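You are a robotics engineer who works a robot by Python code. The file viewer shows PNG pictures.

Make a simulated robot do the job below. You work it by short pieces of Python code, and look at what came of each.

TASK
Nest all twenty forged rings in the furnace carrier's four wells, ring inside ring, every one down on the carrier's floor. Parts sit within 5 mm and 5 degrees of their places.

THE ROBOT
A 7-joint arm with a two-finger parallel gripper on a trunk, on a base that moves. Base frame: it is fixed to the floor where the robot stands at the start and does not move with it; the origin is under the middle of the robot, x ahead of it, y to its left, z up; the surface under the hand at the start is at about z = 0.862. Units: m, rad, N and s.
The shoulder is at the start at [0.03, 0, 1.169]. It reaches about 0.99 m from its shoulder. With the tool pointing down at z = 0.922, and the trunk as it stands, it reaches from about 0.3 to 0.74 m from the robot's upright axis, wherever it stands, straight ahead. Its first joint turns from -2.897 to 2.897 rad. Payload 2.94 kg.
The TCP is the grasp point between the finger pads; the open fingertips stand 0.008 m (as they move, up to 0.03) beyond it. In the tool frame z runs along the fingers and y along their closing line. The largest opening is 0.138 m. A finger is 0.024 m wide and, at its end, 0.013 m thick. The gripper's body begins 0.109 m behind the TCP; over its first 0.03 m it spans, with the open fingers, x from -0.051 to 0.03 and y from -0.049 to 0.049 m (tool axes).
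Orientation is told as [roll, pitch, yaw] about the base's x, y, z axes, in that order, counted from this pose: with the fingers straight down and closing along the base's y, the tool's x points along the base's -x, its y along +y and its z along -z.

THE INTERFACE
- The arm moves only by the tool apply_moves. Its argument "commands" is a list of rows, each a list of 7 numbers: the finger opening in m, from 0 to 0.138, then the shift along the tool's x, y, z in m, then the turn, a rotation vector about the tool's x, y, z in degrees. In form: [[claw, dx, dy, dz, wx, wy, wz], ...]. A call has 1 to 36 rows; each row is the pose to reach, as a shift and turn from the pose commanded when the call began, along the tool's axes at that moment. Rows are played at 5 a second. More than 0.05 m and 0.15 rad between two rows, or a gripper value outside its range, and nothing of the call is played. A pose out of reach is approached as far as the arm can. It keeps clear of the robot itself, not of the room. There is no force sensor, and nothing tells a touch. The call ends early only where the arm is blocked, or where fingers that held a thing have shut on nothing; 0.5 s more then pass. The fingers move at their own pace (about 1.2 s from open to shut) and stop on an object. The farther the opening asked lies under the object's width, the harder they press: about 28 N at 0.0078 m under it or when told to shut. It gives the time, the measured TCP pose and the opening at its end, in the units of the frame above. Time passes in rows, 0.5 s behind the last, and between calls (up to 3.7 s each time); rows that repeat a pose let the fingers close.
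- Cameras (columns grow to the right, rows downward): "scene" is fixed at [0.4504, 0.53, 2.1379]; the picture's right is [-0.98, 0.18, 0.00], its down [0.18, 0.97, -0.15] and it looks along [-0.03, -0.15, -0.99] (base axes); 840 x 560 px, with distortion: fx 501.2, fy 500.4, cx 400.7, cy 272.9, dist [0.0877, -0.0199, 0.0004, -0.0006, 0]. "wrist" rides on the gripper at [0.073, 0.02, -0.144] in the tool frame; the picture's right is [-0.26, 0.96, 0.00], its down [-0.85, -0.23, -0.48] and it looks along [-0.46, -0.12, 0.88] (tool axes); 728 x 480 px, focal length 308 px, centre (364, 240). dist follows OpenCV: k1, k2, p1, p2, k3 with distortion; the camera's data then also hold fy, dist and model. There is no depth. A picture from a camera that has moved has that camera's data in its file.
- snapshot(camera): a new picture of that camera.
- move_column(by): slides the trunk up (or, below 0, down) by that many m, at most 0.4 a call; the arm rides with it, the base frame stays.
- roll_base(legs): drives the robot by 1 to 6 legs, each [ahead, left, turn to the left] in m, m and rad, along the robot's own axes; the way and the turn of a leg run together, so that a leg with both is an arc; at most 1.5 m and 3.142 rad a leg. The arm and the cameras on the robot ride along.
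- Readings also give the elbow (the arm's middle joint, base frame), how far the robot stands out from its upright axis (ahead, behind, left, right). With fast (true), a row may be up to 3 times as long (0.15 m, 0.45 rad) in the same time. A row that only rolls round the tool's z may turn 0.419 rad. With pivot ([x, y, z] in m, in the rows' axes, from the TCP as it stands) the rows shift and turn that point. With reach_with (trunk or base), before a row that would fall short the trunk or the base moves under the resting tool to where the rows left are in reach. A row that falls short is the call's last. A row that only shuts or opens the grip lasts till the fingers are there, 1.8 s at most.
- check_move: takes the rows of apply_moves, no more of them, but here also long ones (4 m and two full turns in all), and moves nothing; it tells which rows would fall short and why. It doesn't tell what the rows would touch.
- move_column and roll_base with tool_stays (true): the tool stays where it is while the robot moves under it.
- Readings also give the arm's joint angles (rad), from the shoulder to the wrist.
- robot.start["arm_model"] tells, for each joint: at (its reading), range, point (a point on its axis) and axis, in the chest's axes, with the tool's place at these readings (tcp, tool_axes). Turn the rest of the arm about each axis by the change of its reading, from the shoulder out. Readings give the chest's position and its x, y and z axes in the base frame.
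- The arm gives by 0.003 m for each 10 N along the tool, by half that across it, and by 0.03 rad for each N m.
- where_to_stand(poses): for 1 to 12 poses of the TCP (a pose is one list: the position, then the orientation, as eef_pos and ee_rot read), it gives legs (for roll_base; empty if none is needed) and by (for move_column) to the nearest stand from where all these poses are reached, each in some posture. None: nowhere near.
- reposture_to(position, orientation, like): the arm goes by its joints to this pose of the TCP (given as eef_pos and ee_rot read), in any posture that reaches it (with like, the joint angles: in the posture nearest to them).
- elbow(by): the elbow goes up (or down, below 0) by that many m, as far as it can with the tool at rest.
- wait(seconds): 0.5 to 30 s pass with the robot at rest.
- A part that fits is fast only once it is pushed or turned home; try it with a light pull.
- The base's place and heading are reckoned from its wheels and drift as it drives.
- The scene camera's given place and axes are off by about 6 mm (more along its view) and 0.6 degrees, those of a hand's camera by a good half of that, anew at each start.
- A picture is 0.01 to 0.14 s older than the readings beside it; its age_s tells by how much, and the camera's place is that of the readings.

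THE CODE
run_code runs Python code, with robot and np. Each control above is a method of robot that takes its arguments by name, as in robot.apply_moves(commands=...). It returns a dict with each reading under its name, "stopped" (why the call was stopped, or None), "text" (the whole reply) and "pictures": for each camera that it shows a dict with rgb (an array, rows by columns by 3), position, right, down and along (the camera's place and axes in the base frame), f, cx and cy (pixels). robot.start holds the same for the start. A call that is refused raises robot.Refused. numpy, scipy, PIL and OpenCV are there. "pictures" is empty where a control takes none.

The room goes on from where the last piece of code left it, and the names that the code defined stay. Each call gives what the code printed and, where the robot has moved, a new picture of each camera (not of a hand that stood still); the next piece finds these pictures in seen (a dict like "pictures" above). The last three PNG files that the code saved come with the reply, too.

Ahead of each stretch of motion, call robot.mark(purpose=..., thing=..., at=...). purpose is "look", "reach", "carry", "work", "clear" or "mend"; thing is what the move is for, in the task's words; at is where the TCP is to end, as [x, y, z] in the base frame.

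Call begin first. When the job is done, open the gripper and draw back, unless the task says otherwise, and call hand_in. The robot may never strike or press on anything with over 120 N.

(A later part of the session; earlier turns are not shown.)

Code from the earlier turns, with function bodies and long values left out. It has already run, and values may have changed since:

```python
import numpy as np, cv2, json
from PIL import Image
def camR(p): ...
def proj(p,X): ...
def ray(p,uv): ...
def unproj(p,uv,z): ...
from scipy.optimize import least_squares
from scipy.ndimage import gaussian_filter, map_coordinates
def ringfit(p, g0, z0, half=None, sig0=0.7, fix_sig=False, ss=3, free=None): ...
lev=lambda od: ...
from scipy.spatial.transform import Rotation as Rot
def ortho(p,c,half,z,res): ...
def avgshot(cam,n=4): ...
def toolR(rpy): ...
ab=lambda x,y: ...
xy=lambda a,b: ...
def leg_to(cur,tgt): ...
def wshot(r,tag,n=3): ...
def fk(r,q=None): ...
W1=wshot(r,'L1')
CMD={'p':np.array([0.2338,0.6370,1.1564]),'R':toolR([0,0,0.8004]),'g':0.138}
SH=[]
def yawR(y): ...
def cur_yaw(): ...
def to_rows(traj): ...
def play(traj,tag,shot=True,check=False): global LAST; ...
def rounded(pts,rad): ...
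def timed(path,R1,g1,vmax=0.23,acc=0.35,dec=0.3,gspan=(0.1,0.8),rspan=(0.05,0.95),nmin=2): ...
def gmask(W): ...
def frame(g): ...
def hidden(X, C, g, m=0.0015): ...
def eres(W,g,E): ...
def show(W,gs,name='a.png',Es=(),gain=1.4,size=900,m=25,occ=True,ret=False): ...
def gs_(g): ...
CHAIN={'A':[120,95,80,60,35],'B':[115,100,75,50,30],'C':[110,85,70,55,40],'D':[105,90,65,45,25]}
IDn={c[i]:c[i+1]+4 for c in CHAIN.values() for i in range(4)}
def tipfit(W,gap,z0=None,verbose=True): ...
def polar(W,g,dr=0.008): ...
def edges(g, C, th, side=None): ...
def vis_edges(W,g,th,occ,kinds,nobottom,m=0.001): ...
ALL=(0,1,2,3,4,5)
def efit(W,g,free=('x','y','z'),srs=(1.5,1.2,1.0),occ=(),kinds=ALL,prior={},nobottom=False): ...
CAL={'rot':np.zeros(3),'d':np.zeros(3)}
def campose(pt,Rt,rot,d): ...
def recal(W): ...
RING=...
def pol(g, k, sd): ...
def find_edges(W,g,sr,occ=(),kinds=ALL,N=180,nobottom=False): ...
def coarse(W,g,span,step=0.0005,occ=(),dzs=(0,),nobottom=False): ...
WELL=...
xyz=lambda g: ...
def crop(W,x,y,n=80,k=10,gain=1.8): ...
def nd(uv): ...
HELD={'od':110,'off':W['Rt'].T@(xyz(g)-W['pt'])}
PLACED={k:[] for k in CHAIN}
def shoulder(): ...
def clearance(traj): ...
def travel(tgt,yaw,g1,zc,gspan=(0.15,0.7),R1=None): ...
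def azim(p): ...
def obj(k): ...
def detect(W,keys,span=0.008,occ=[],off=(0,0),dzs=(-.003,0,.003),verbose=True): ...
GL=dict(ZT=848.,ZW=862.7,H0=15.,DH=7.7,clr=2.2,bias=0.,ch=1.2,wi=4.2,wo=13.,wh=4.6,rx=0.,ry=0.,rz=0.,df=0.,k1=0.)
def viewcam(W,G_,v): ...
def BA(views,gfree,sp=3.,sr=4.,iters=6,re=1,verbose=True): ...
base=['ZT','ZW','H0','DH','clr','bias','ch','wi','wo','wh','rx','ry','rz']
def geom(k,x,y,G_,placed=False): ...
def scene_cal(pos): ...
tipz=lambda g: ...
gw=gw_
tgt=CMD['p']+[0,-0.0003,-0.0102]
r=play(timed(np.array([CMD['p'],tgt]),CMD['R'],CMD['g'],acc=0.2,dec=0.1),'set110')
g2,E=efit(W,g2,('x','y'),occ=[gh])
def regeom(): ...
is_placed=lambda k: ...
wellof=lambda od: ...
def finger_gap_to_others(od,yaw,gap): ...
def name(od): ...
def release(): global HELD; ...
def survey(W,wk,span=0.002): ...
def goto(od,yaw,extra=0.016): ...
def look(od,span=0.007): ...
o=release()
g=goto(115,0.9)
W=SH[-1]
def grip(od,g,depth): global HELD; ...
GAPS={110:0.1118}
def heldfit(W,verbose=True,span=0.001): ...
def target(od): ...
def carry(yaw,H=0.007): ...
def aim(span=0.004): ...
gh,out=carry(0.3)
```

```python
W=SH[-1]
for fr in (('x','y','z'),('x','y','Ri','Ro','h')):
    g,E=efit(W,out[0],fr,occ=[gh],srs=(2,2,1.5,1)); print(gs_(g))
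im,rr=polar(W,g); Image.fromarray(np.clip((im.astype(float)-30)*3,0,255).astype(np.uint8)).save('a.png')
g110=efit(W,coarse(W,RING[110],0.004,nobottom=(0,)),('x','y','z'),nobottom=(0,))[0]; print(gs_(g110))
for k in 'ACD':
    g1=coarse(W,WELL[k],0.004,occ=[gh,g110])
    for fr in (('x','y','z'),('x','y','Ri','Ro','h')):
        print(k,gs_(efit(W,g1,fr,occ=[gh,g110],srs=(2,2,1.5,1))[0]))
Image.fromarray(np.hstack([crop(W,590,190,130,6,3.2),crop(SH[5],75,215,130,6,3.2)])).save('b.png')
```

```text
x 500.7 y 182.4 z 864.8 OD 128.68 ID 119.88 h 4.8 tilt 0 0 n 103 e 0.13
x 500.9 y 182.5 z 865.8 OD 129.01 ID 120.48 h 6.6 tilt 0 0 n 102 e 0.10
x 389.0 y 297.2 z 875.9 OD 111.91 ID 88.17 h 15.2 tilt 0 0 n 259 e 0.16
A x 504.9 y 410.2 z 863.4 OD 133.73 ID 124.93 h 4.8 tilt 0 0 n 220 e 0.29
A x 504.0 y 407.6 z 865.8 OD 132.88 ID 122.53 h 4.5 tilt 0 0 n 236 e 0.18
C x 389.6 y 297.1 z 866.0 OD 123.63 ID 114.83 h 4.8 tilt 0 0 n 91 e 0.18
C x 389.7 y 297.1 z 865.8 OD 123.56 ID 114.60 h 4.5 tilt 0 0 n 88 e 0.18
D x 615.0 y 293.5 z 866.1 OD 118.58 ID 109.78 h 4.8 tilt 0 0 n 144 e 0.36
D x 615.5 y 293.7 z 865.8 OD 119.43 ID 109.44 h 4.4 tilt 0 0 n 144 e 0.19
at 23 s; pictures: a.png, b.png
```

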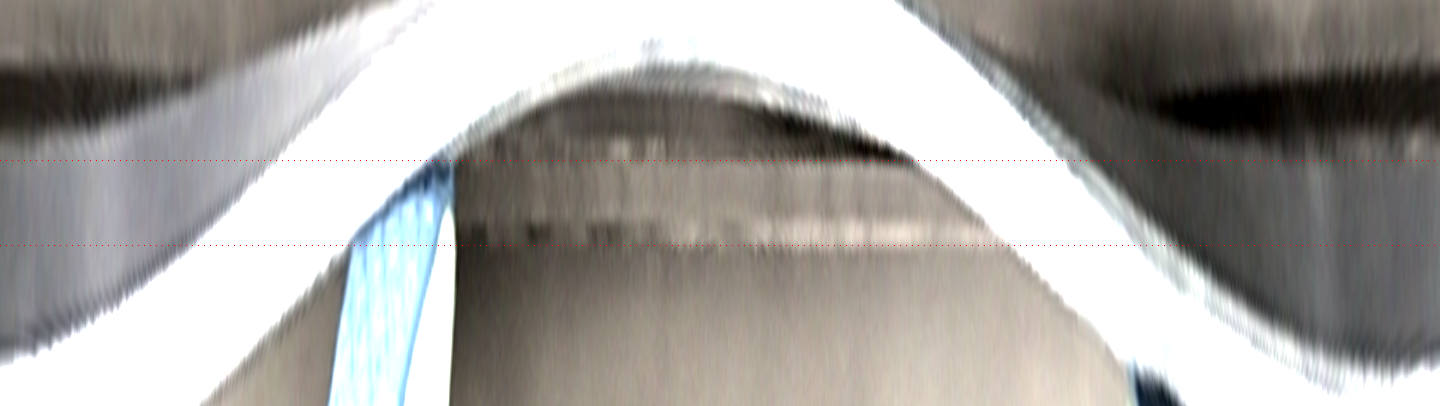

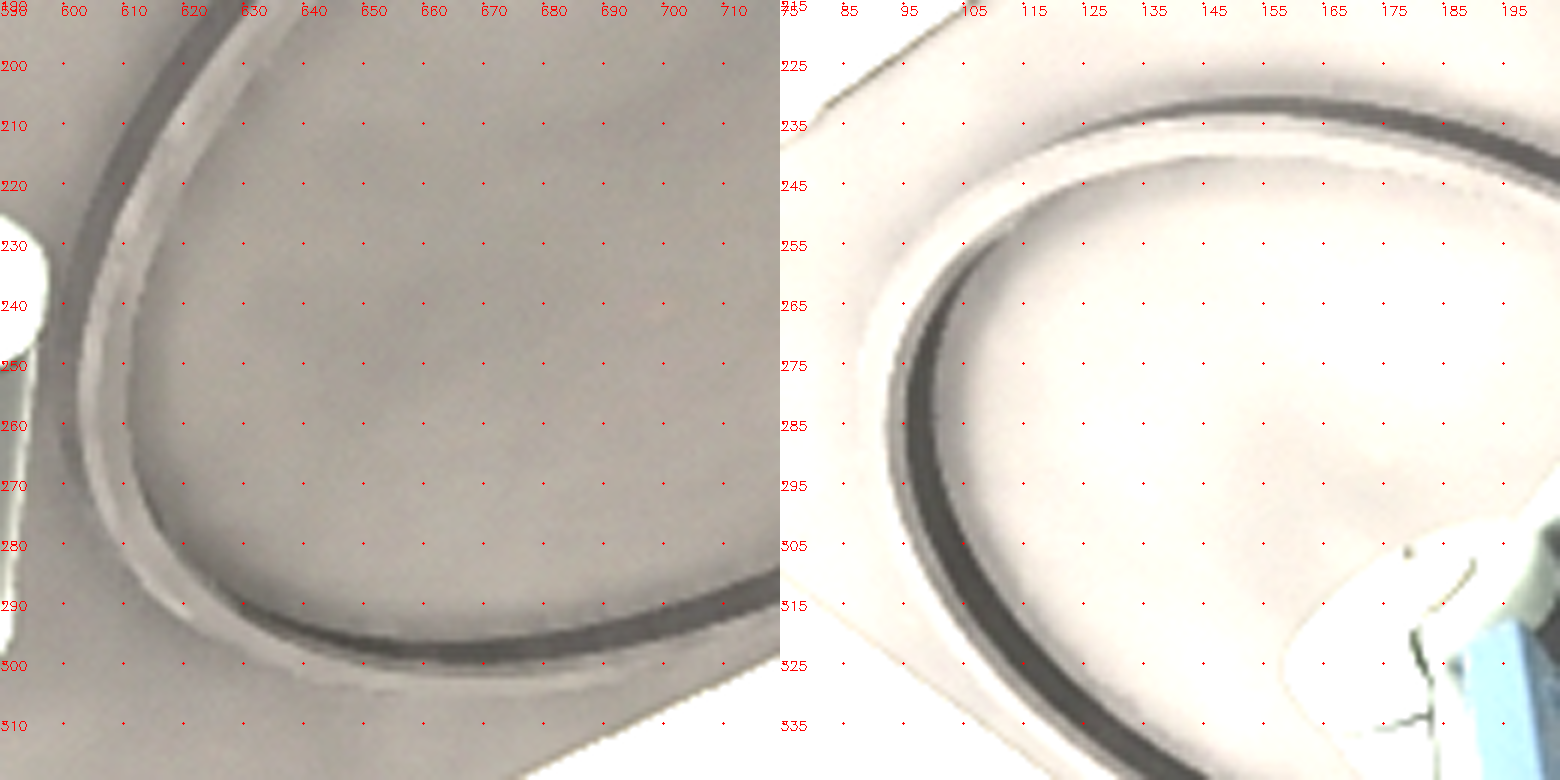

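```python
GL.update(wi=2.3,wo=12.4,wh=5.8,wc=1.15,ZW=866.5)
def geom(k,x,y,G_,placed=False):
    sc=1+G_['sc']/1e3
    if isinstance(k,str):
        od=CHAIN[k][0]*sc; return dict(x=x,y=y,z=G_['ZW']/1e3,h=G_['wh']/1e3,Ri=(od+G_['wi'])/2e3,Ro=(od+G_['wo'])/2e3,c=G_['wc']/1e3)
    h=G_['H0']+G_['DH']*lev(k); nx=[c[c.index(k)+1] for c in CHAIN.values() if k in c[:4]]
    return dict(x=x,y=y,z=((G_['ZW']-G_['wh'] if placed else G_['ZT'])+h)/1e3,h=h/1e3,Ro=(k*sc+G_['bias'])/2e3,Ri=((nx[0]*sc+G_['clr']) if nx else IDn[k])/2e3,c=G_['ch']/1e3)
regeom()
T={V['tag']:V for V in SH}
for t in ('hov110','low110','set110','open110'):
    V=T[t]; V['det']={}
    g=dict(RING[110]); g.update(zip('xyz',V['pt']+V['Rt']@np.array([.0014,0,.011 if t!='open110' else .0085]))); V['occ']=[g]
    detect(V,['A','B','C',115,120]+([105] if t=='hov110' else []),span=0.003,occ=[g],dzs=(-.001,0,.001),verbose=False)
detect(T['open110'],[110],span=0.003,verbose=False)
detect(T['pre115'],['A',115],span=0.004,dzs=(-.001,0,.001),verbose=False)
detect(T['hov115'],['A','B','D',110,120],span=0.003,occ=[gh],dzs=(-.001,0,.001),verbose=False)
detect(W1,['A','C','D'],span=0.003,dzs=(0,),verbose=False); W1['det'].pop('B',None)
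views=[T[t] for t in ('L1','pre110','grip110b','hov110','low110','set110','open110','pre115','hov115')]
res4=BA(views,base+['sc','wc'],sp=0.8,sr=1.5,re=3)
```

```text
numpy/_core/fromnumeric.py:3860: RuntimeWarning: Mean of empty slice.
  return _methods._mean(a, axis=axis, dtype=dtype,
numpy/_core/_methods.py:144: RuntimeWarning: invalid value encountered in scalar divide
  ret = ret.dtype.type(ret / rcount)
{'ZT': '848.33+-0.40', 'ZW': '866.55+-0.39', 'H0': '15.14+-0.05', 'DH': '7.93+-0.07', 'clr': '2.72+-0.16', 'bias': '1.22+-0.19', 'ch': '1.26+-0.02', 'wi': '2.49+-0.25', 'wo': '13.18+-0.25', 'wh': '6.81+-0.06', 'rx': '-4.36+-0.57', 'ry': '-1.56+-0.68', 'rz': '2.27+-1.37', 'sc': '7.74+-2.24', 'wc': '1.22+-0.03'}
L1 [ 1.3 -0.3  1.1 -1.3 -0.   0.8] {'A': 0.55, 'C': 0.67, 'D': 0.37, 110: 0.19, 115: 0.55, 105: 0.37, 85: 0.54, 45: 0.56, 65: 0.37, 40: 0.19}
pre110 [ 0.4 -0.8  0.2 -0.8  1.   0.4] {110: 0.37, 115: 0.37, 105: 0.19, 65: 0.19}
grip110b [ 0.3  0.6 -0.2 -0.  -0.1 -0.6] {115: 0.37, 105: 0.18}
hov110 [-0.2  1.3 -0.5 -0.6 -0.7 -0.3] {'A': 0.18, 'B': 0.19, 'C': 0.94, 115: 0.18, 120: 0.19, 105: 0.19}
low110 [-0.6  0.5 -0.3  0.4 -0.5 -0.6] {'A': 0.18, 'B': 0.19, 'C': 0.9, 115: 0.18, 120: 0.18}
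set110 [-0.2  0.3 -0.2  0.3  0.5  1.7] {'A': 0.18, 'B': 0.19, 'C': 0.8, 115: 0.18, 120: 0.18}
open110 [ 0.5 -1.3 -0.7  0.2  0.1 -0. ] {'A': 0.19, 'B': 0.19, 'C': 1.0, 115: 0.18, 120: 0.18, 110: nan}
pre115 [-2.2 -0.3  0.6  0.3  0.4 -0.5] {115: 0.18, 'A': 0.18}
hov115 [ 0.8  0.  -0.1  0.4 -1.5 -0.8] {'B': 0.18, 'A': 0.18, 'D': 0.19, 110: 0.18, 120: 0.19}
{('A', False): [504.6, 408.8], ('B', False): [501.8, 182.5], ('C', False): [390.0, 302.0], ('D', False): [616.5, 294.0], (105, False): [534.9, 635.9], (110, False): [275.1, 727.6], (110, True): [389.6, 297.5], (115, False): [347.6, 550.3], (120, False): [702.3, 0.4], (40, False): [370.8, 873.2], (45, False): [235.7, 419.3], (65, False): [451.2, 788.1], (85, False): [164.5, 577.6]}
at 23 s; pictures: none, as the robot has not moved
```

```python
GL.update(res4[0]); GL['wh']=5.7
_geom=geom
def geom(k,x,y,G_,placed=False):
    g=_geom(k,x,y,G_,placed)
    if isinstance(k,str): g['cb']=0.
    return g
for k in 'ABD': WELL[k].update(x=res4[1][k,False][0]/1e3,y=res4[1][k,False][1]/1e3)
regeom(); WELL['C'].update(x=0.3899,y=0.2973)
T['open110']['det'].pop(110)
for V,v in zip(views,res4[2]):
    if 'C' in V['det']: V['det']['C']=(dict(WELL['C']),find_edges(dict(V,**viewcam(V,GL,v)),WELL['C'],1.2,V.get('occ',[])))
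res4=BA(views,base+['sc','wc'],sp=0.8,sr=1.5,re=3)
def adopt(res):
    GL.update(res[0]); CAL['rot']=np.array([GL['rx'],GL['ry'],GL['rz']])/1e3
    for V in SH: recal(V)
    for (k,pl),v in res[1].items():
        if isinstance(k,str) or pl==is_placed(k): obj(k).update(x=v[0]/1e3,y=v[1]/1e3)
    regeom()
adopt(res4)
gh,out=aim(0.002)
```

```text
{'ZT': '848.35+-0.40', 'ZW': '866.49+-0.40', 'H0': '15.14+-0.05', 'DH': '7.91+-0.07', 'clr': '2.71+-0.16', 'bias': '1.21+-0.20', 'ch': '1.25+-0.02', 'wi': '2.59+-0.25', 'wo': '13.32+-0.25', 'wh': '5.69+-0.05', 'rx': '-4.38+-0.58', 'ry': '-1.48+-0.69', 'rz': '2.56+-1.37', 'sc': '7.25+-2.27', 'wc': '1.22+-0.03'}
L1 [ 1.2 -0.3  0.8 -1.5 -0.6  1. ] {'A': 0.37, 'C': 0.46, 'D': 0.73, 110: 0.19, 115: 0.55, 105: 0.37, 85: 0.53, 45: 0.55, 65: 0.37, 40: 0.17}
pre110 [ 0.4 -0.8  0.1 -0.9  1.   0.5] {110: 0.36, 115: 0.37, 105: 0.19, 65: 0.2}
grip110b [ 0.3  0.6 -0.2 -0.1  0.  -0.5] {115: 0.37, 105: 0.18}
hov110 [-0.1  1.3 -0.4 -0.7 -0.4 -0.5] {'A': 0.19, 'B': 0.18, 'C': 0.18, 115: 0.18, 120: 0.18, 105: 0.18}
low110 [-0.6  0.5 -0.2  0.5 -0.4 -0.8] {'A': 0.18, 'B': 0.18, 'C': 0.18, 115: 0.18, 120: 0.18}
set110 [-0.2  0.2 -0.1  0.6  0.5  1.6] {'A': 0.18, 'B': 0.18, 'C': 0.18, 115: 0.18, 120: 0.18}
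open110 [ 0.4 -1.4 -0.6  0.4  0.1 -0.2] {'A': 0.19, 'B': 0.18, 'C': 0.18, 115: 0.19, 120: 0.18}
pre115 [-2.2 -0.2  0.5  0.1 -0.1 -0.6] {115: 0.19, 'A': 0.18}
hov115 [ 0.8 -0.1  0.1  0.9 -1.2 -0.6] {'B': 0.18, 'A': 0.19, 'D': 0.19, 110: 0.18, 120: 0.19}
{('A', False): [504.8, 408.9], ('B', False): [501.9, 182.5], ('C', False): [390.1, 297.1], ('D', False): [616.7, 294.1], (105, False): [534.8, 636.0], (110, False): [275.1, 727.6], (110, True): [389.5, 296.8], (115, False): [347.6, 550.3], (120, False): [702.4, 0.4], (40, False): [370.7, 873.2], (45, False): [235.9, 419.4], (65, False): [451.2, 788.1], (85, False): [164.7, 577.6]}
cam-cmd [ 1.  -0.2  2.4]
held x 501.4 y 180.6 z 890.1 OD 117.04 ID 103.44 h 15.1 tilt 0 0 n 652 e 0.19 in tool [-0.33 -0.02  9.22]
   B x 504.0 y 183.4 z 866.5 OD 129.16 ID 118.42 h 5.7 tilt 0 0 n 48 e 0.32 shift [2.1 1. ] freez [-0.1  0.1  1. ]
target - top [  2.6   2.8 -23.6] target - bottom [ 2.6  2.8 -8.5]
at 23 s; pictures: a.png
```

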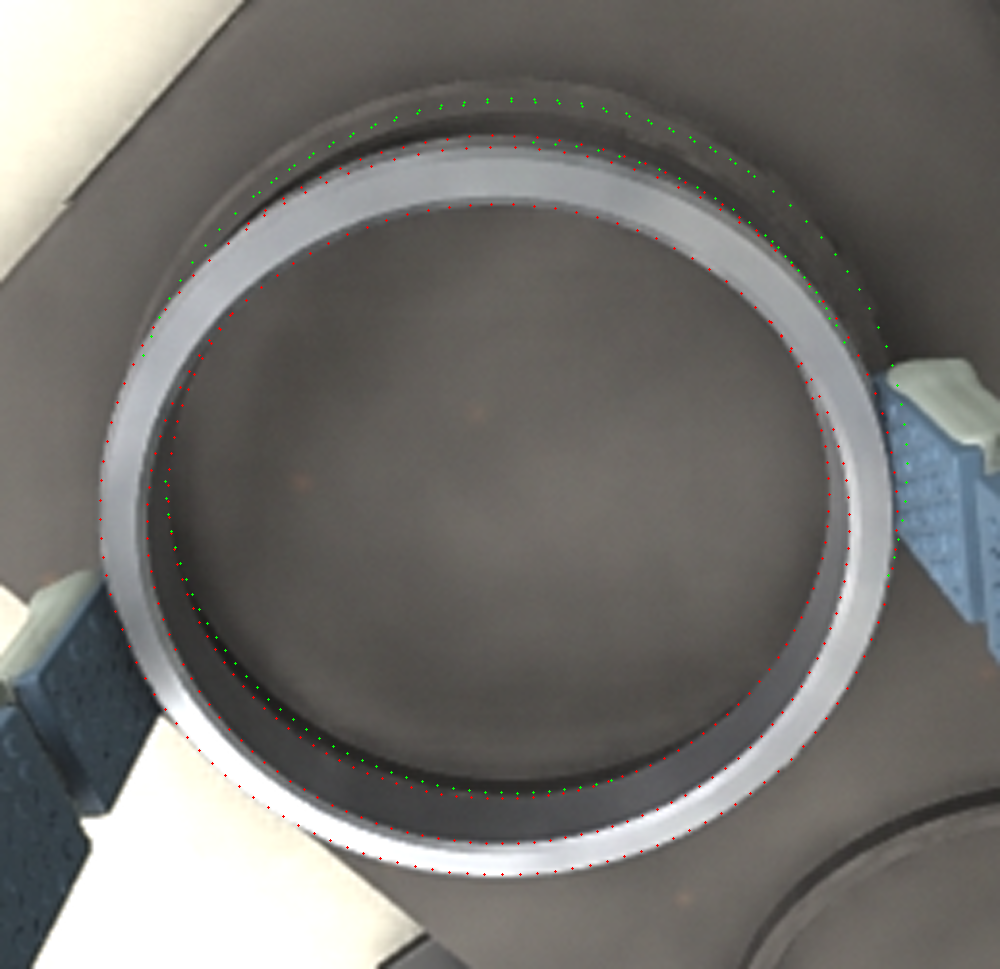

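```python
def occmask(W,occ,grow=2):
    M=np.zeros(W['rgb'].shape[:2],np.uint8); th=np.arange(90)*2*np.pi/90
    for g in occ:
        F=frame(g)
        for z in np.linspace(0,-g['h'],16):
            cs=[]
            for R_ in (g['Ro'],g['Ri']):
                X=np.c_[R_*np.cos(th),R_*np.sin(th),0*th+z]@F.T+xyz(g)
                if ((X-W['position'])@W['along']).min()<0.01: cs=None;break
                cs.append(np.round(proj(W,X)*8).astype(np.int32))
            if cs: m=np.zeros_like(M); cv2.fillPoly(m,cs,1,shift=3); M|=m
    return cv2.dilate(M,cv2.getStructuringElement(cv2.MORPH_ELLIPSE,(2*grow+1,)*2))>0
def score(W,g,D,occ,nobottom):
    V=vis_edges(W,g,np.arange(72)*2*np.pi/72,(),ALL,nobottom)
    X=np.vstack([v[5][v[1]] for v in V]); n=np.vstack([v[4][v[1]] for v in V])
    if not len(X): return np.zeros(len(D))
    if 'gx' not in W:
        I=cv2.GaussianBlur(W['rgb'].mean(2).astype(np.float32),(0,0),0.4); I=I-0.8*cv2.GaussianBlur(I,(0,0),3); gy,gx=np.gradient(I); gx[W['mask']]=0; gy[W['mask']]=0; W['gx'],W['gy']=gx,gy
    keep=~occmask(W,occ,3)
    U=proj(W,(X[None]+D[:,None]).reshape(-1,3)); f=lambda G:map_coordinates(G*keep,[U[:,1],U[:,0]],order=1).reshape(len(D),-1)
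    return np.sqrt(abs(f(W['gx'])*n[:,0]+f(W['gy'])*n[:,1])+0.5).sum(1)
def grid(W,c,span,step,dzs):
    v=c-W['position']; v/=v[2]; a=np.arange(-span,span+1e-9,step)
    return np.array([(x+v[0]*z,y+v[1]*z,z) for x in a for y in a for z in dzs])
mv=lambda g,d:dict(g,x=g['x']+d[0],y=g['y']+d[1],z=g['z']+d[2])
def coarse(W,g,span,step=0.0005,occ=(),dzs=(0,),nobottom=False):
    D=grid(W,xyz(g),span,step,dzs); return mv(g,D[np.argmax(score(W,g,D,occ,nobottom))])
def nbot(k):
    if isinstance(k,str): return (1,) if PLACED[k] else False
    if not is_placed(k): return False
    return (0,) if PLACED[wellof(k)][-1]==k else True
def carrier_fit(W,held,span=0.004):
    ks=[k for wk in WELL for k in [wk]+PLACED[wk]]
    others=lambda k,d:held+[mv(obj(j),d) for j in ks if j!=k and not isinstance(j,str) and (obj(j)['z']>obj(k)['z']+0.003)]
    D=grid(W,W['pt']-[0,0,0.04],span,0.0005,(-.0015,0,.0015)); d=np.zeros(3)
    d=D[np.argmax(sum(score(W,obj(k),D,others(k,d),nbot(k)) for k in ks))]
    q=np.r_[-d*1e3,0,0,0]
    for sr in (1.5,1.2,1.0):
        Wq=dict(W,**viewcam(W,GL,q)); hq=[mv(h,q[:3]/1e3) for h in held]
        Es={k:find_edges(Wq,obj(k),sr,hq+others(k,np.zeros(3))[len(held):],nobottom=nbot(k)) for k in ks}
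        f=lambda q:np.concatenate([eres(viewcam(W,GL,q),obj(k),E)*E[:,7] for k,E in Es.items() if len(E)]+[q[3:]/[3,3,10]])
        o=least_squares(f,q,loss='soft_l1',f_scale=0.25); q=o.x
    print('carrier: view correction',q.round(1),'n',len(o.fun),'e %.2f'%(np.median(abs(o.fun))*1.48))
    W['det']={k:(dict(obj(k)),E) for k,E in Es.items() if len(E)>20}; W['q']=q
    Wq=dict(W,**viewcam(W,GL,q)); Wq['pt']=W['pt']+q[:3]/1e3; Wq['Rt']=Rot.from_rotvec(q[3:]/1e3).as_matrix()@W['Rt']
    return Wq
def aim(span=0.004):
    global WQ
    od=HELD['od']; wk=wellof(od); W=recal(SH[-1]); W['placed']={k:True for k in RING if is_placed(k)}
    gh,off=heldfit(W,False); HELD['off']=off; W['occ']=[gh]+[RING[k] for k in RING if is_placed(k)]
    WQ=carrier_fit(W,[gh],span); gh,off=heldfit(WQ); print('tool-cmd',((WQ['pt']-CMD['p'])*1e3).round(1))
    occ=[gh]; out=[]
    for k in PLACED[wk][::-1]+[wk]:
        g,E=efit(WQ,obj(k),('x','y'),occ=occ,nobottom=nbot(k))
        print('  ',k,gs_(g),'shift',((xyz(g)-xyz(obj(k)))[:2]*1e3).round(1)); occ=occ+[g]; out.append(g)
    bot=xyz(gh)-frame(gh)[:,2]*gh['h']
    print('target - top',((xyz(out[0])-xyz(gh))*1e3).round(1),'target - bottom',((xyz(out[0])-bot)*1e3).round(1),'over floor %.1f'%(bot[2]*1e3-GL['ZW']+GL['wh']))
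    show(WQ,[gh]+out,size=900,gain=1.7)
    return gh,out
gh,out=aim()
```

```text
carrier: view correction [ 0.8 -0.1 -0.   1.4 -1.5 -0.7] n 952 e 0.13
held x 502.2 y 180.5 z 890.1 OD 117.04 ID 103.44 h 15.1 tilt 1 -1 n 652 e 0.19 in tool [-0.33 -0.01  9.2 ]
tool-cmd [ 1.8 -0.3  2.4]
   B x 501.9 y 182.5 z 866.5 OD 129.16 ID 118.42 h 5.7 tilt 0 0 n 176 e 0.17 shift [ 0. -0.]
target - top [ -0.3   2.  -23.6] target - bottom [-0.3  1.9 -8.5] over floor 14.2
at 23 s; pictures: a.png
```

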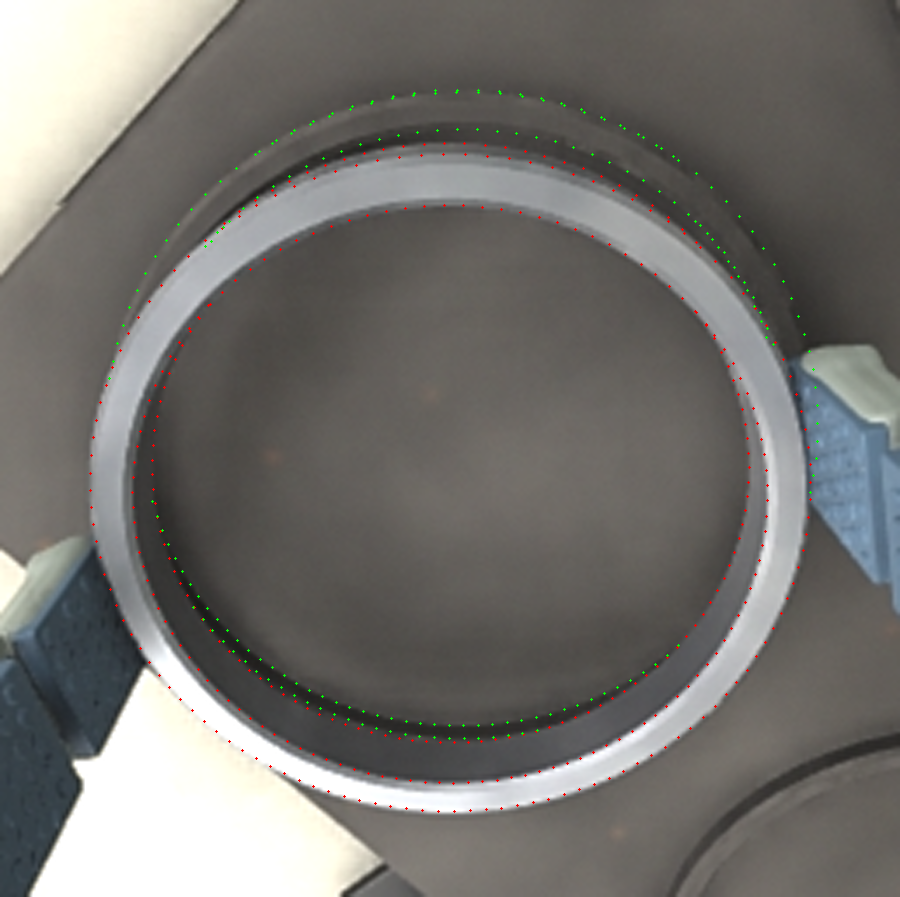

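```python
def lower(gh,t,to=None,press=0.0008,w=1.0,tag='set'):
    bot=xyz(gh)-frame(gh)[:,2]*gh['h']; ref=xyz(gh)*(1-w)+bot*w
    zf=(GL['ZW']-GL['wh'])/1e3-press if to is None else t['z']+to
    d=np.r_[(xyz(t)-ref)[:2],zf-bot[2]]; H=bot[2]-t['z']; p=CMD['p']; tgt=p+d
    z1=max(d[2],-max(0,H-0.0035)) if H>0 else 0
    tr=[]
    if H>0: tr=[(p+np.r_[d[:2],z1*0.7],CMD['R'],CMD['g']),(p+np.r_[d[:2],max(d[2],-H+0.001)],CMD['R'],CMD['g'])]; p=tr[-1][0]
    L=p[2]-tgt[2]
    if L>1e-4:
        n=max(2,int(np.ceil(L/0.008))); u=np.arange(1,n+1)/n; u=0.5*u+0.5*u*u*(3-2*u)
        tr+=[(p+(tgt-p)*x,CMD['R'],CMD['g']) for x in u]
    play(tr,tag+'%d'%HELD['od'])
    return aim(0.003)
gh,out=lower(gh,out[0])
```

```text
set115 rows 4 t 24.1 pos [0.4999, 0.1821, 0.8872] err mm [ 0.1 -0.6  5.3] mrad [-2. -1. -0.] gap 0.117 stopped None
carrier: view correction [ 0.5  0.2 -0.8  0.  -0.4 -0.3] n 851 e 0.15
held x 500.3 y 182.0 z 877.1 OD 117.04 ID 103.44 h 15.1 tilt 2 -1 n 617 e 0.27 in tool [0.68 0.02 9.18]
tool-cmd [ 1.1 -0.5  4.3]
   B x 501.9 y 182.4 z 866.5 OD 129.16 ID 118.42 h 5.7 tilt 0 0 n 79 e 0.18 shift [ 0. -0.]
target - top [  1.7   0.4 -10.6] target - bottom [1.6 0.4 4.6] over floor 1.1
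at 24 s; pictures: scene, wrist, a.png
```

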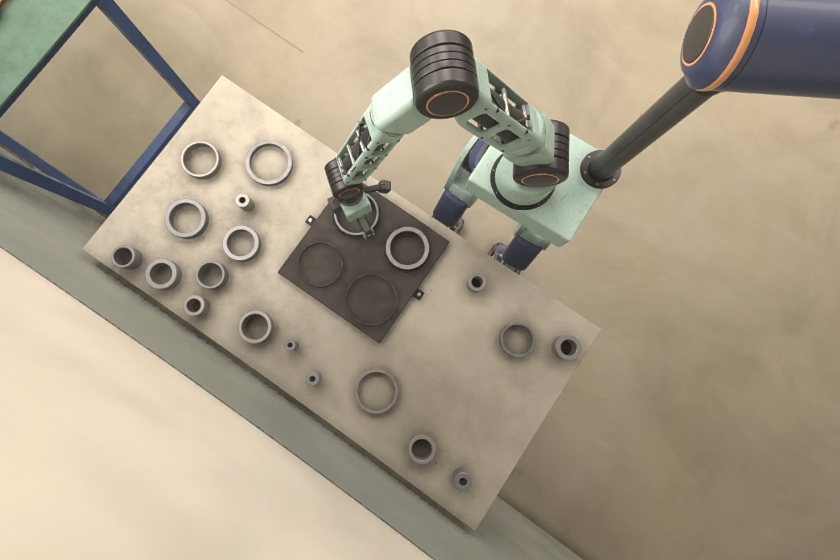

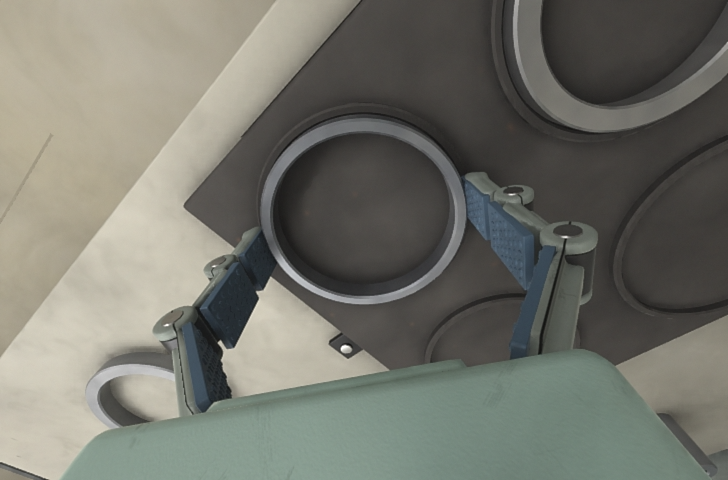

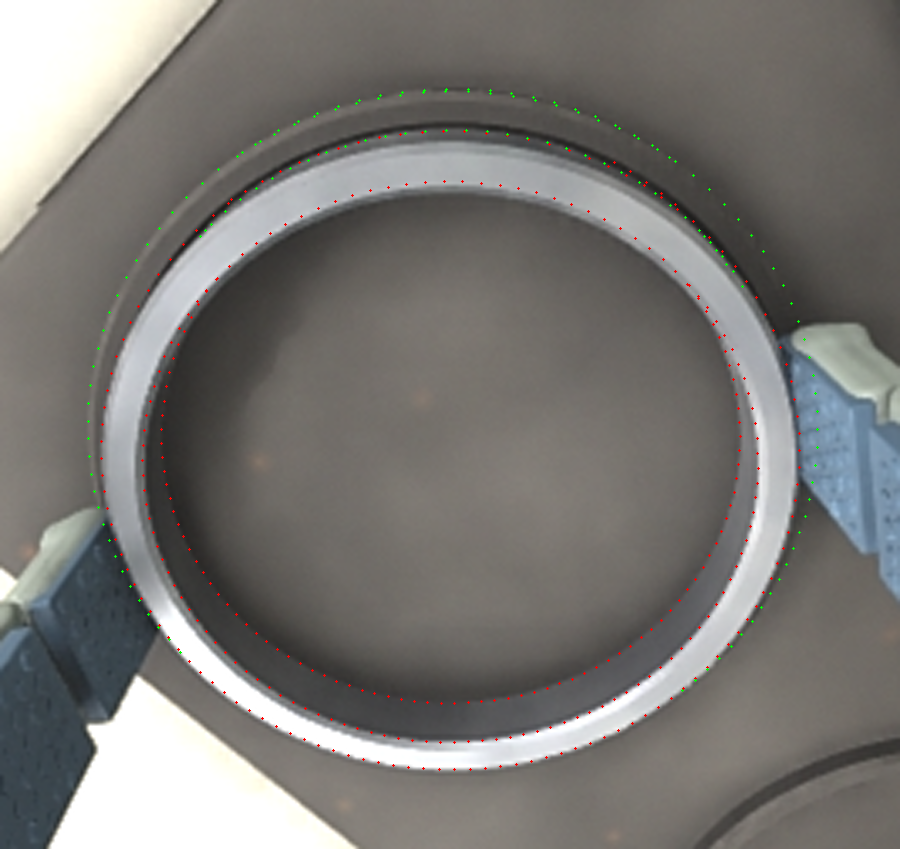

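```python
def bestfit(W,g,span,free,prior={},occ=(),nobottom=False,dzs=(0,),nc=5,step=0.0004):
    D=grid(W,xyz(g),span,step,dzs); sc=score(W,g,D,occ,nobottom); C=[np.zeros(3)]
    for i in np.argsort(-sc):
        if all(np.linalg.norm((D[i]-c)*[1,1,.4])>0.0007 for c in C): C.append(D[i])
        if len(C)>nc: break
    best=None
    for c in C:
        g1,E=efit(W,mv(g,c),free,occ=occ,nobottom=nobottom,prior=prior,srs=(1.3,1.0,1.0))
        q=np.sum(np.sqrt(E[:,7])*np.exp(-.5*(eres(W,g1,E)/0.35)**2))
        if best is None or q>best[0]: best=(q,g1,E)
    return best[1:]
def heldfit(W,verbose=True,span=0.0012):
    g=dict(RING[HELD['od']]); g.update(zip('xyz',W['pt']+W['Rt']@HELD['off'])); g.update(tx=0,ty=0)
    g,E=bestfit(W,g,span,('x','y','z','tx','ty'),{'tx':.01,'ty':.01,'z':0.002},dzs=(-.001,0,.001))
    off=W['Rt'].T@(xyz(g)-W['pt']); W['held']=(HELD['od'],g,E)
    if verbose: print('held',gs_(g),'in tool',(off*1e3).round(2))
    return g,off
def release():
    global HELD
    od=HELD['od']; robot.mark(purpose='clear',thing=name(od),at=CMD['p'].tolist())
    g0=WQ['held'][1]
    r=play([(CMD['p'],CMD['R'],min(0.138,RING[od]['Ro']*2+0.014))],'open%d'%od); HELD=None
    W=recal(SH[-1]); Wq=carrier_fit(W,[g0],0.003)
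    g=geom(od,g0['x'],g0['y'],GL,True); zz=g['z']
    g,E=bestfit(Wq,g,0.0016,('x','y','z','tx','ty'),{'tx':.01,'ty':.01,'z':0.003},dzs=(-.0015,0,.0015),nobottom=(0,))
    w=WELL[wellof(od)]; print('released',gs_(g),'dz %.1f'%((g['z']-zz)*1e3),'off well centre',((xyz(g)-xyz(w))[:2]*1e3).round(1))
    PLACED[wellof(od)].append(od); g1,E=efit(Wq,geom(od,g['x'],g['y'],GL,True),('x','y'),nobottom=(0,)); RING[od]=geom(od,g1['x'],g1['y'],GL,True)
    W['placed']={k:True for k in RING if is_placed(k)}; W['occ']=[RING[k] for k in RING if is_placed(k)]
    show(Wq,[g,w],'b.png',size=700,gain=1.7)
    assert abs(g['z']-zz)<0.0025
def look(od,span=0.007):
    W=recal(SH[-1]); W['placed']={k:True for k in RING if is_placed(k)}
    g,E=bestfit(W,RING[od],span,('x','y','z'),{'z':0.002},dzs=(-.0015,0,.0015),step=0.0005); W['det']={od:(g,E)}
    print('ring',gs_(g),'vs model',((xyz(g)-xyz(RING[od]))*1e3).round(1),'vs tool',((xyz(g)-W['pt'])*1e3).round(1),'cam-cmd',((W['pt']-CMD['p'])*1e3).round(1))
    print('free',gs_(efit(W,g,('x','y','z','Ri','h'))[0]))
    show(W,[g],size=600); return g
gh,out=aim(0.002)
release()
g=goto(105,0.8)
```

```text
carrier: view correction [ 0.5  0.2 -0.8  0.  -0.4 -0.3] n 851 e 0.15
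held x 501.5 y 182.4 z 877.1 OD 117.04 ID 103.44 h 15.1 tilt -8 28 n 688 e 0.19 in tool [-0.62 -0.01  9.19]
tool-cmd [ 1.1 -0.5  4.3]
   B x 501.9 y 182.4 z 866.5 OD 129.16 ID 118.42 h 5.7 tilt 0 0 n 130 e 0.17 shift [ 0. -0.]
target - top [  0.4   0.  -10.6] target - bottom [0.8 0.2 4.6] over floor 1.1
open115 rows 1 t 25.0 pos [0.4976, 0.1836, 0.8833] err mm [-2.2  0.9  1.4] mrad [-2. -1. -0.] gap 0.1312 stopped None
carrier: view correction [ 0.7  0.3 -0.  -0.4 -0.3 -0.7] n 835 e 0.14
released x 501.3 y 182.6 z 875.2 OD 117.04 ID 103.44 h 15.1 tilt -1 -3 n 640 e 0.19 dz -0.8 off well centre [-0.6  0.1]
reach 0.602 azim 0.77 finger room 63 mm
clearance 33 mm over 115
pre105 rows 16 t 28.7 pos [0.5331, 0.6368, 0.898] err mm [-1.7  0.8 -0.1] mrad [ 0. -3. -2.] gap 0.1234 stopped None
ring x 533.8 y 634.4 z 863.3 OD 106.97 ID 93.37 h 15.1 tilt 0 0 n 603 e 0.18 vs model [-1.  -1.6 -0.2] vs tool [  0.1  -0.7 -35. ] cam-cmd [-1.  -0.9  0.1]
free x 533.8 y 634.4 z 863.3 OD 106.97 ID 93.32 h 15.0 tilt 0 0 n 598 e 0.19
at 29 s; pictures: scene, wrist, b.png, a.png
```

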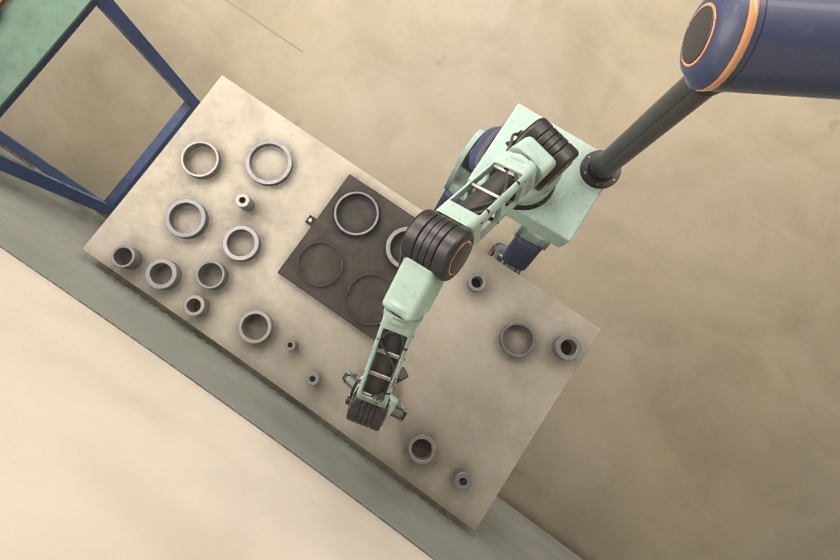

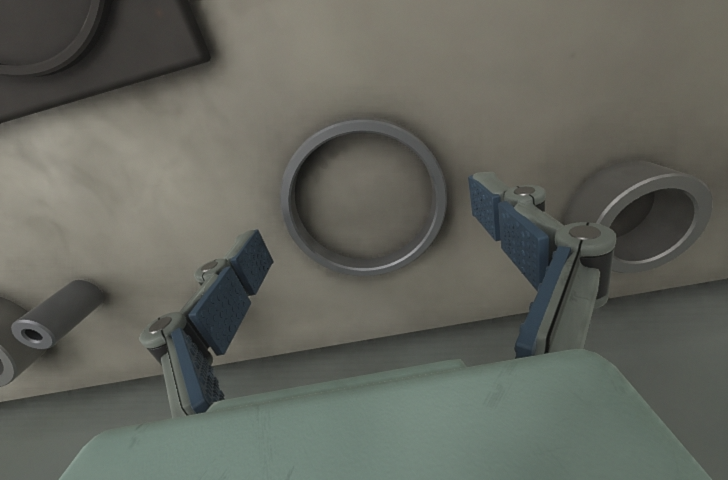

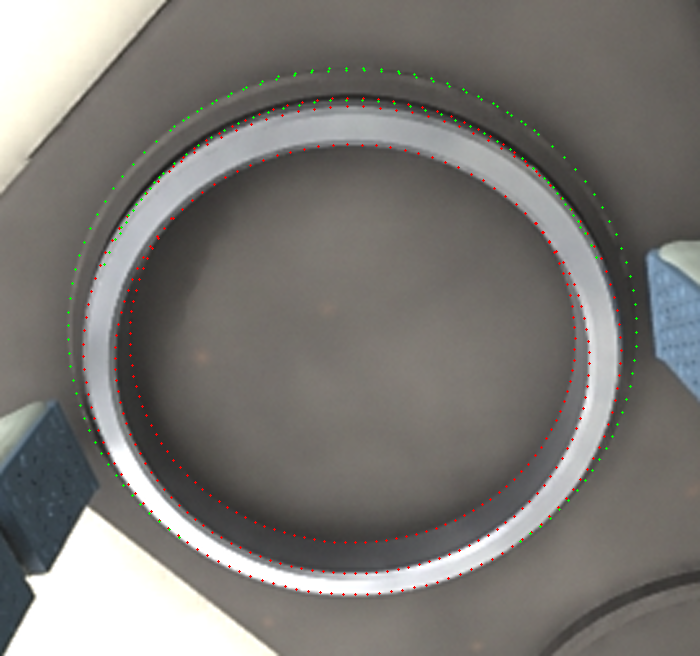

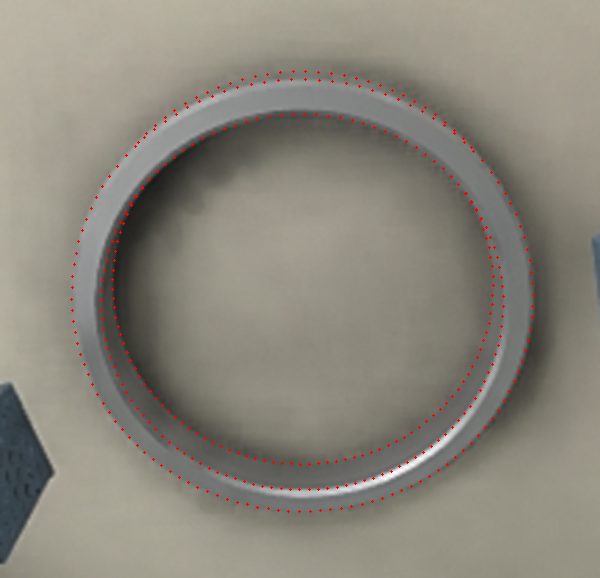

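```python
GL['wh']=6.0; regeom()
grip(105,g,0.0065)
gh,out=carry(0.4)
```

```text
grip105 rows 4 t 30.4 pos [0.5356, 0.6353, 0.8761] err mm [ 0.7 -0.  -0.6] mrad [ 0. -3. -2.] gap 0.1069 stopped None
held x 535.6 y 634.9 z 863.6 OD 106.97 ID 93.37 h 15.1 tilt -3 -3 n 654 e 0.18 in tool [ 0.47  0.05 13.81]
depth 6.2 gap-D -0.07
reach 0.518 azim 0.15
clearance 33 mm over D
hov105 rows 14 t 33.4 pos [0.6158, 0.2955, 0.9033] err mm [-1.3  1.3  0.9] mrad [ 2. -0.  4.] gap 0.1069 stopped None
[0.867, 0.742, 0.293, 1.707, -0.291, 0.737, -0.03]
carrier: view correction [ 0.7  0.1 -0.2 -1.2  1.8 -2. ] n 592 e 0.20
held x 617.2 y 293.9 z 890.1 OD 106.97 ID 93.37 h 15.1 tilt -1 6 n 663 e 0.19 in tool [5.20e-01 1.00e-02 1.38e+01]
tool-cmd [ 0.7 -0.1  1.4]
   D x 616.6 y 294.1 z 866.5 OD 119.08 ID 108.35 h 6.0 tilt 0 0 n 138 e 0.19 shift [-0.1  0. ]
target - top [ -0.7   0.2 -23.6] target - bottom [-0.6  0.2 -8.4] over floor 14.4
at 33 s; pictures: scene, wrist, b.png, a.png
```

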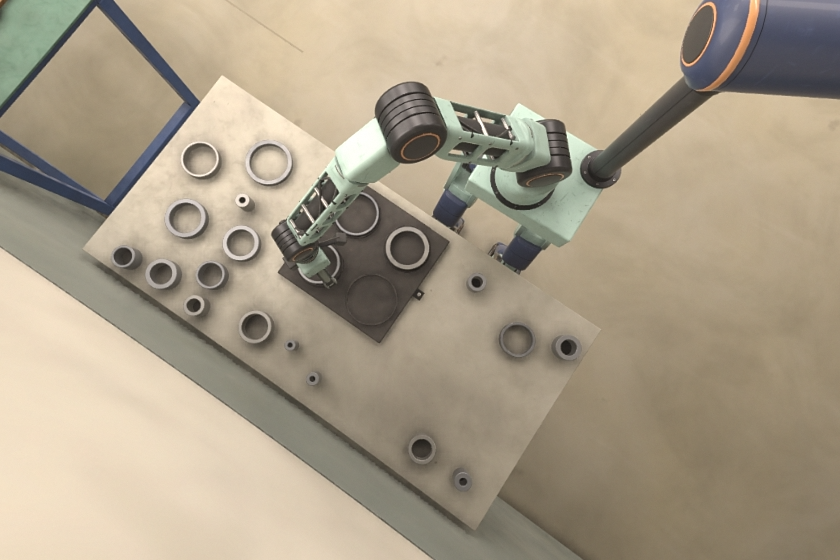

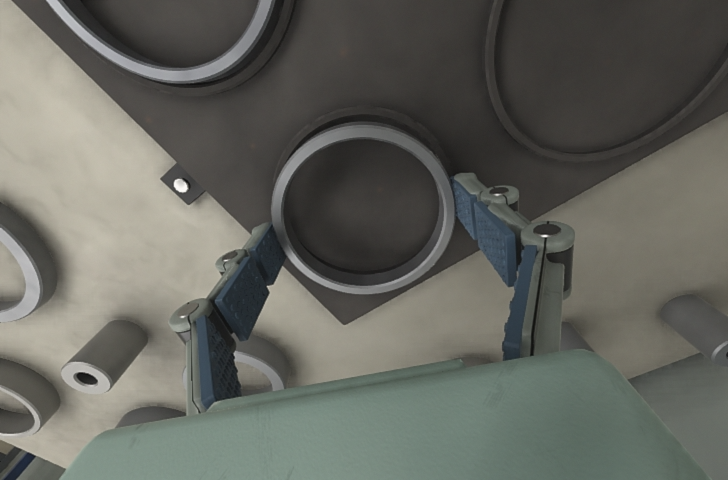

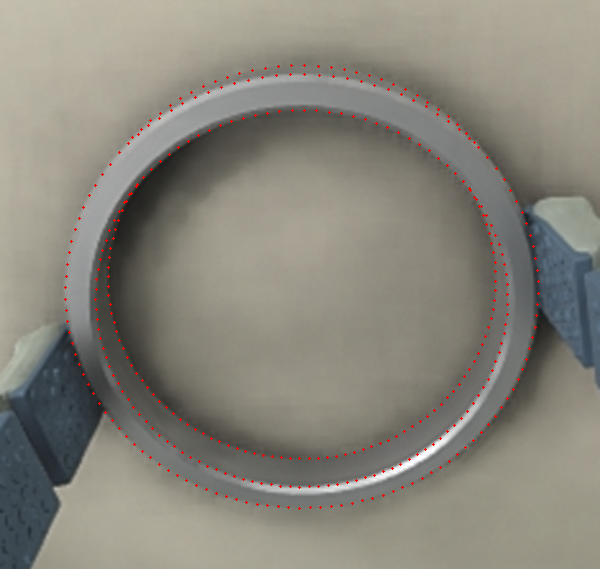

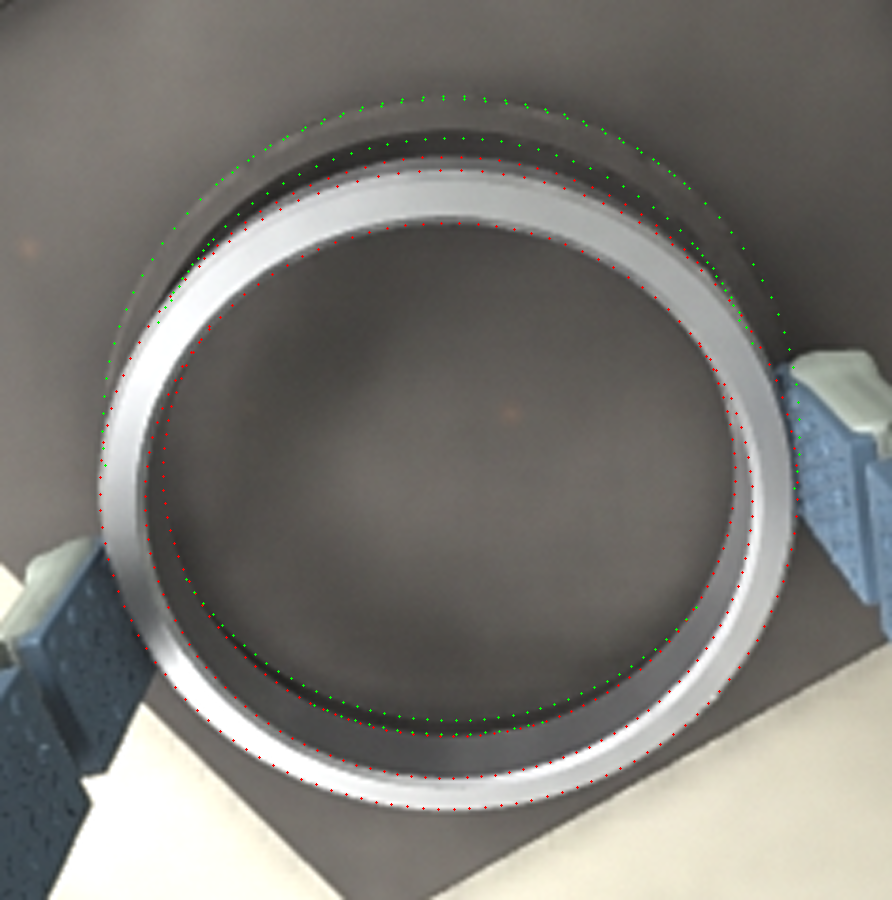

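```python
def biased(t,b=0.0003):
    a_=azim(xyz(t)); return mv(t,[b*np.cos(a_),b*np.sin(a_),0])
gh,out=lower(gh,biased(out[0]),press=0.0006)
```

```text
set105 rows 4 t 34.5 pos [0.6162, 0.2948, 0.8898] err mm [-0.6  0.3  2.4] mrad [-1.  1.  2.] gap 0.1069 stopped None
carrier: view correction [ 1.3  0.2 -0.1 -1.  -2.7 -1.3] n 620 e 0.19
held x 617.2 y 294.2 z 875.9 OD 106.97 ID 93.37 h 15.1 tilt -1 -4 n 672 e 0.18 in tool [5.300e-01 1.000e-02 1.385e+01]
tool-cmd [ 0.8 -0.1  2.3]
   D x 616.6 y 294.1 z 866.5 OD 119.08 ID 108.35 h 6.0 tilt 0 0 n 169 e 0.18 shift [-0.1 -0. ]
target - top [-0.6 -0.1 -9.4] target - bottom [-0.7 -0.1  5.8] over floor 0.2
at 35 s; pictures: scene, wrist, a.png
```

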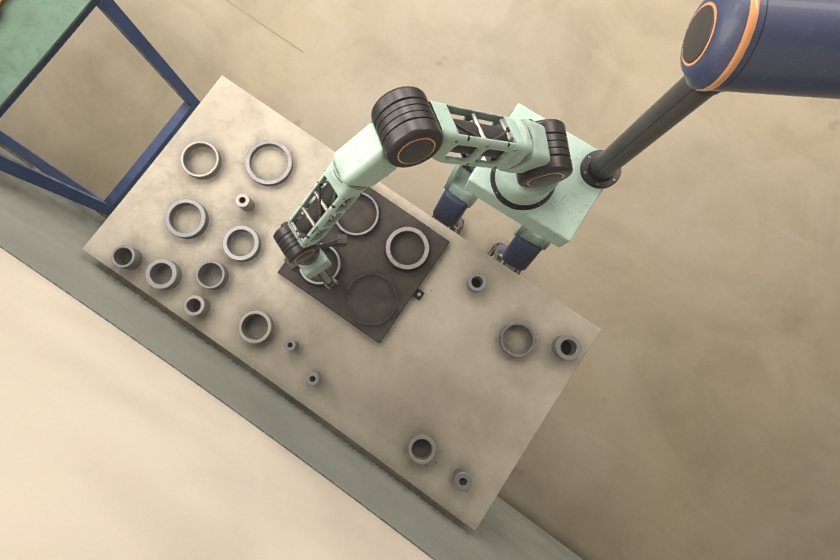

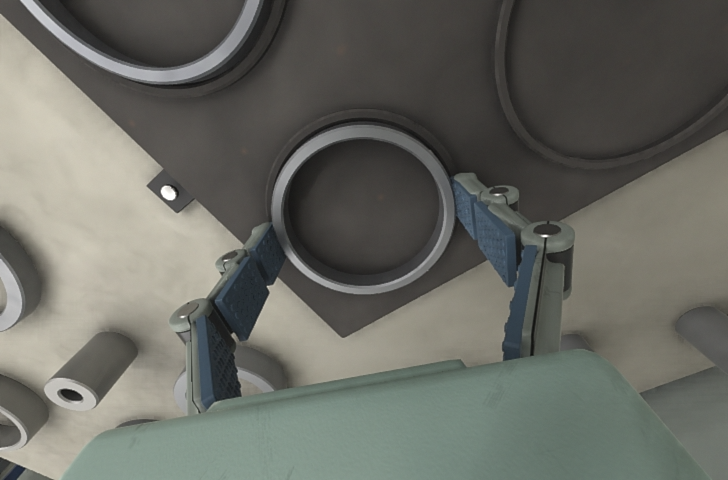

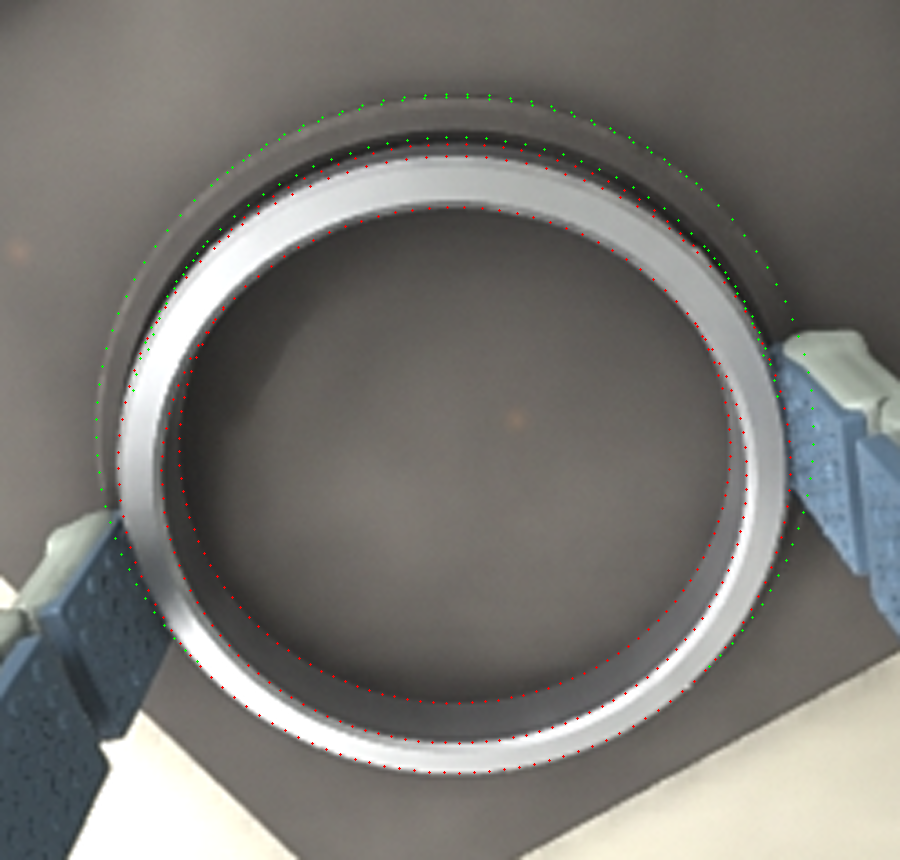

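```python
release()
g=goto(120,0.0)
```

```text
open105 rows 1 t 35.3 pos [0.6175, 0.2937, 0.8883] err mm [ 0.7 -0.8  0.9] mrad [1. 1. 2.] gap 0.1211 stopped None
carrier: view correction [ 0.5 -0.1  0.  -0.3 -4.1 -2.8] n 623 e 0.21
released x 617.0 y 294.3 z 875.9 OD 106.97 ID 93.37 h 15.1 tilt -0 -6 n 659 e 0.18 dz 0.2 off well centre [0.4 0.2]
reach 0.636 azim -0.35 finger room 44 mm
clearance 33 mm over 105
pre120 rows 13 t 38.3 pos [0.7, 0.0018, 0.8926] err mm [-2.4  1.4  1. ] mrad [-2. -1.  4.] gap 0.1379 stopped None
ring x 702.3 y 0.2 z 863.1 OD 122.08 ID 98.40 h 15.1 tilt 0 0 n 566 e 0.21 vs model [-0.1 -0.3 -0.4] vs tool [  1.1  -1.5 -29.2] cam-cmd [-1.2  1.3  0.7]
free x 702.2 y 0.2 z 863.4 OD 122.08 ID 98.16 h 15.0 tilt 0 0 n 567 e 0.18
at 38 s; pictures: scene, wrist, b.png, a.png
```

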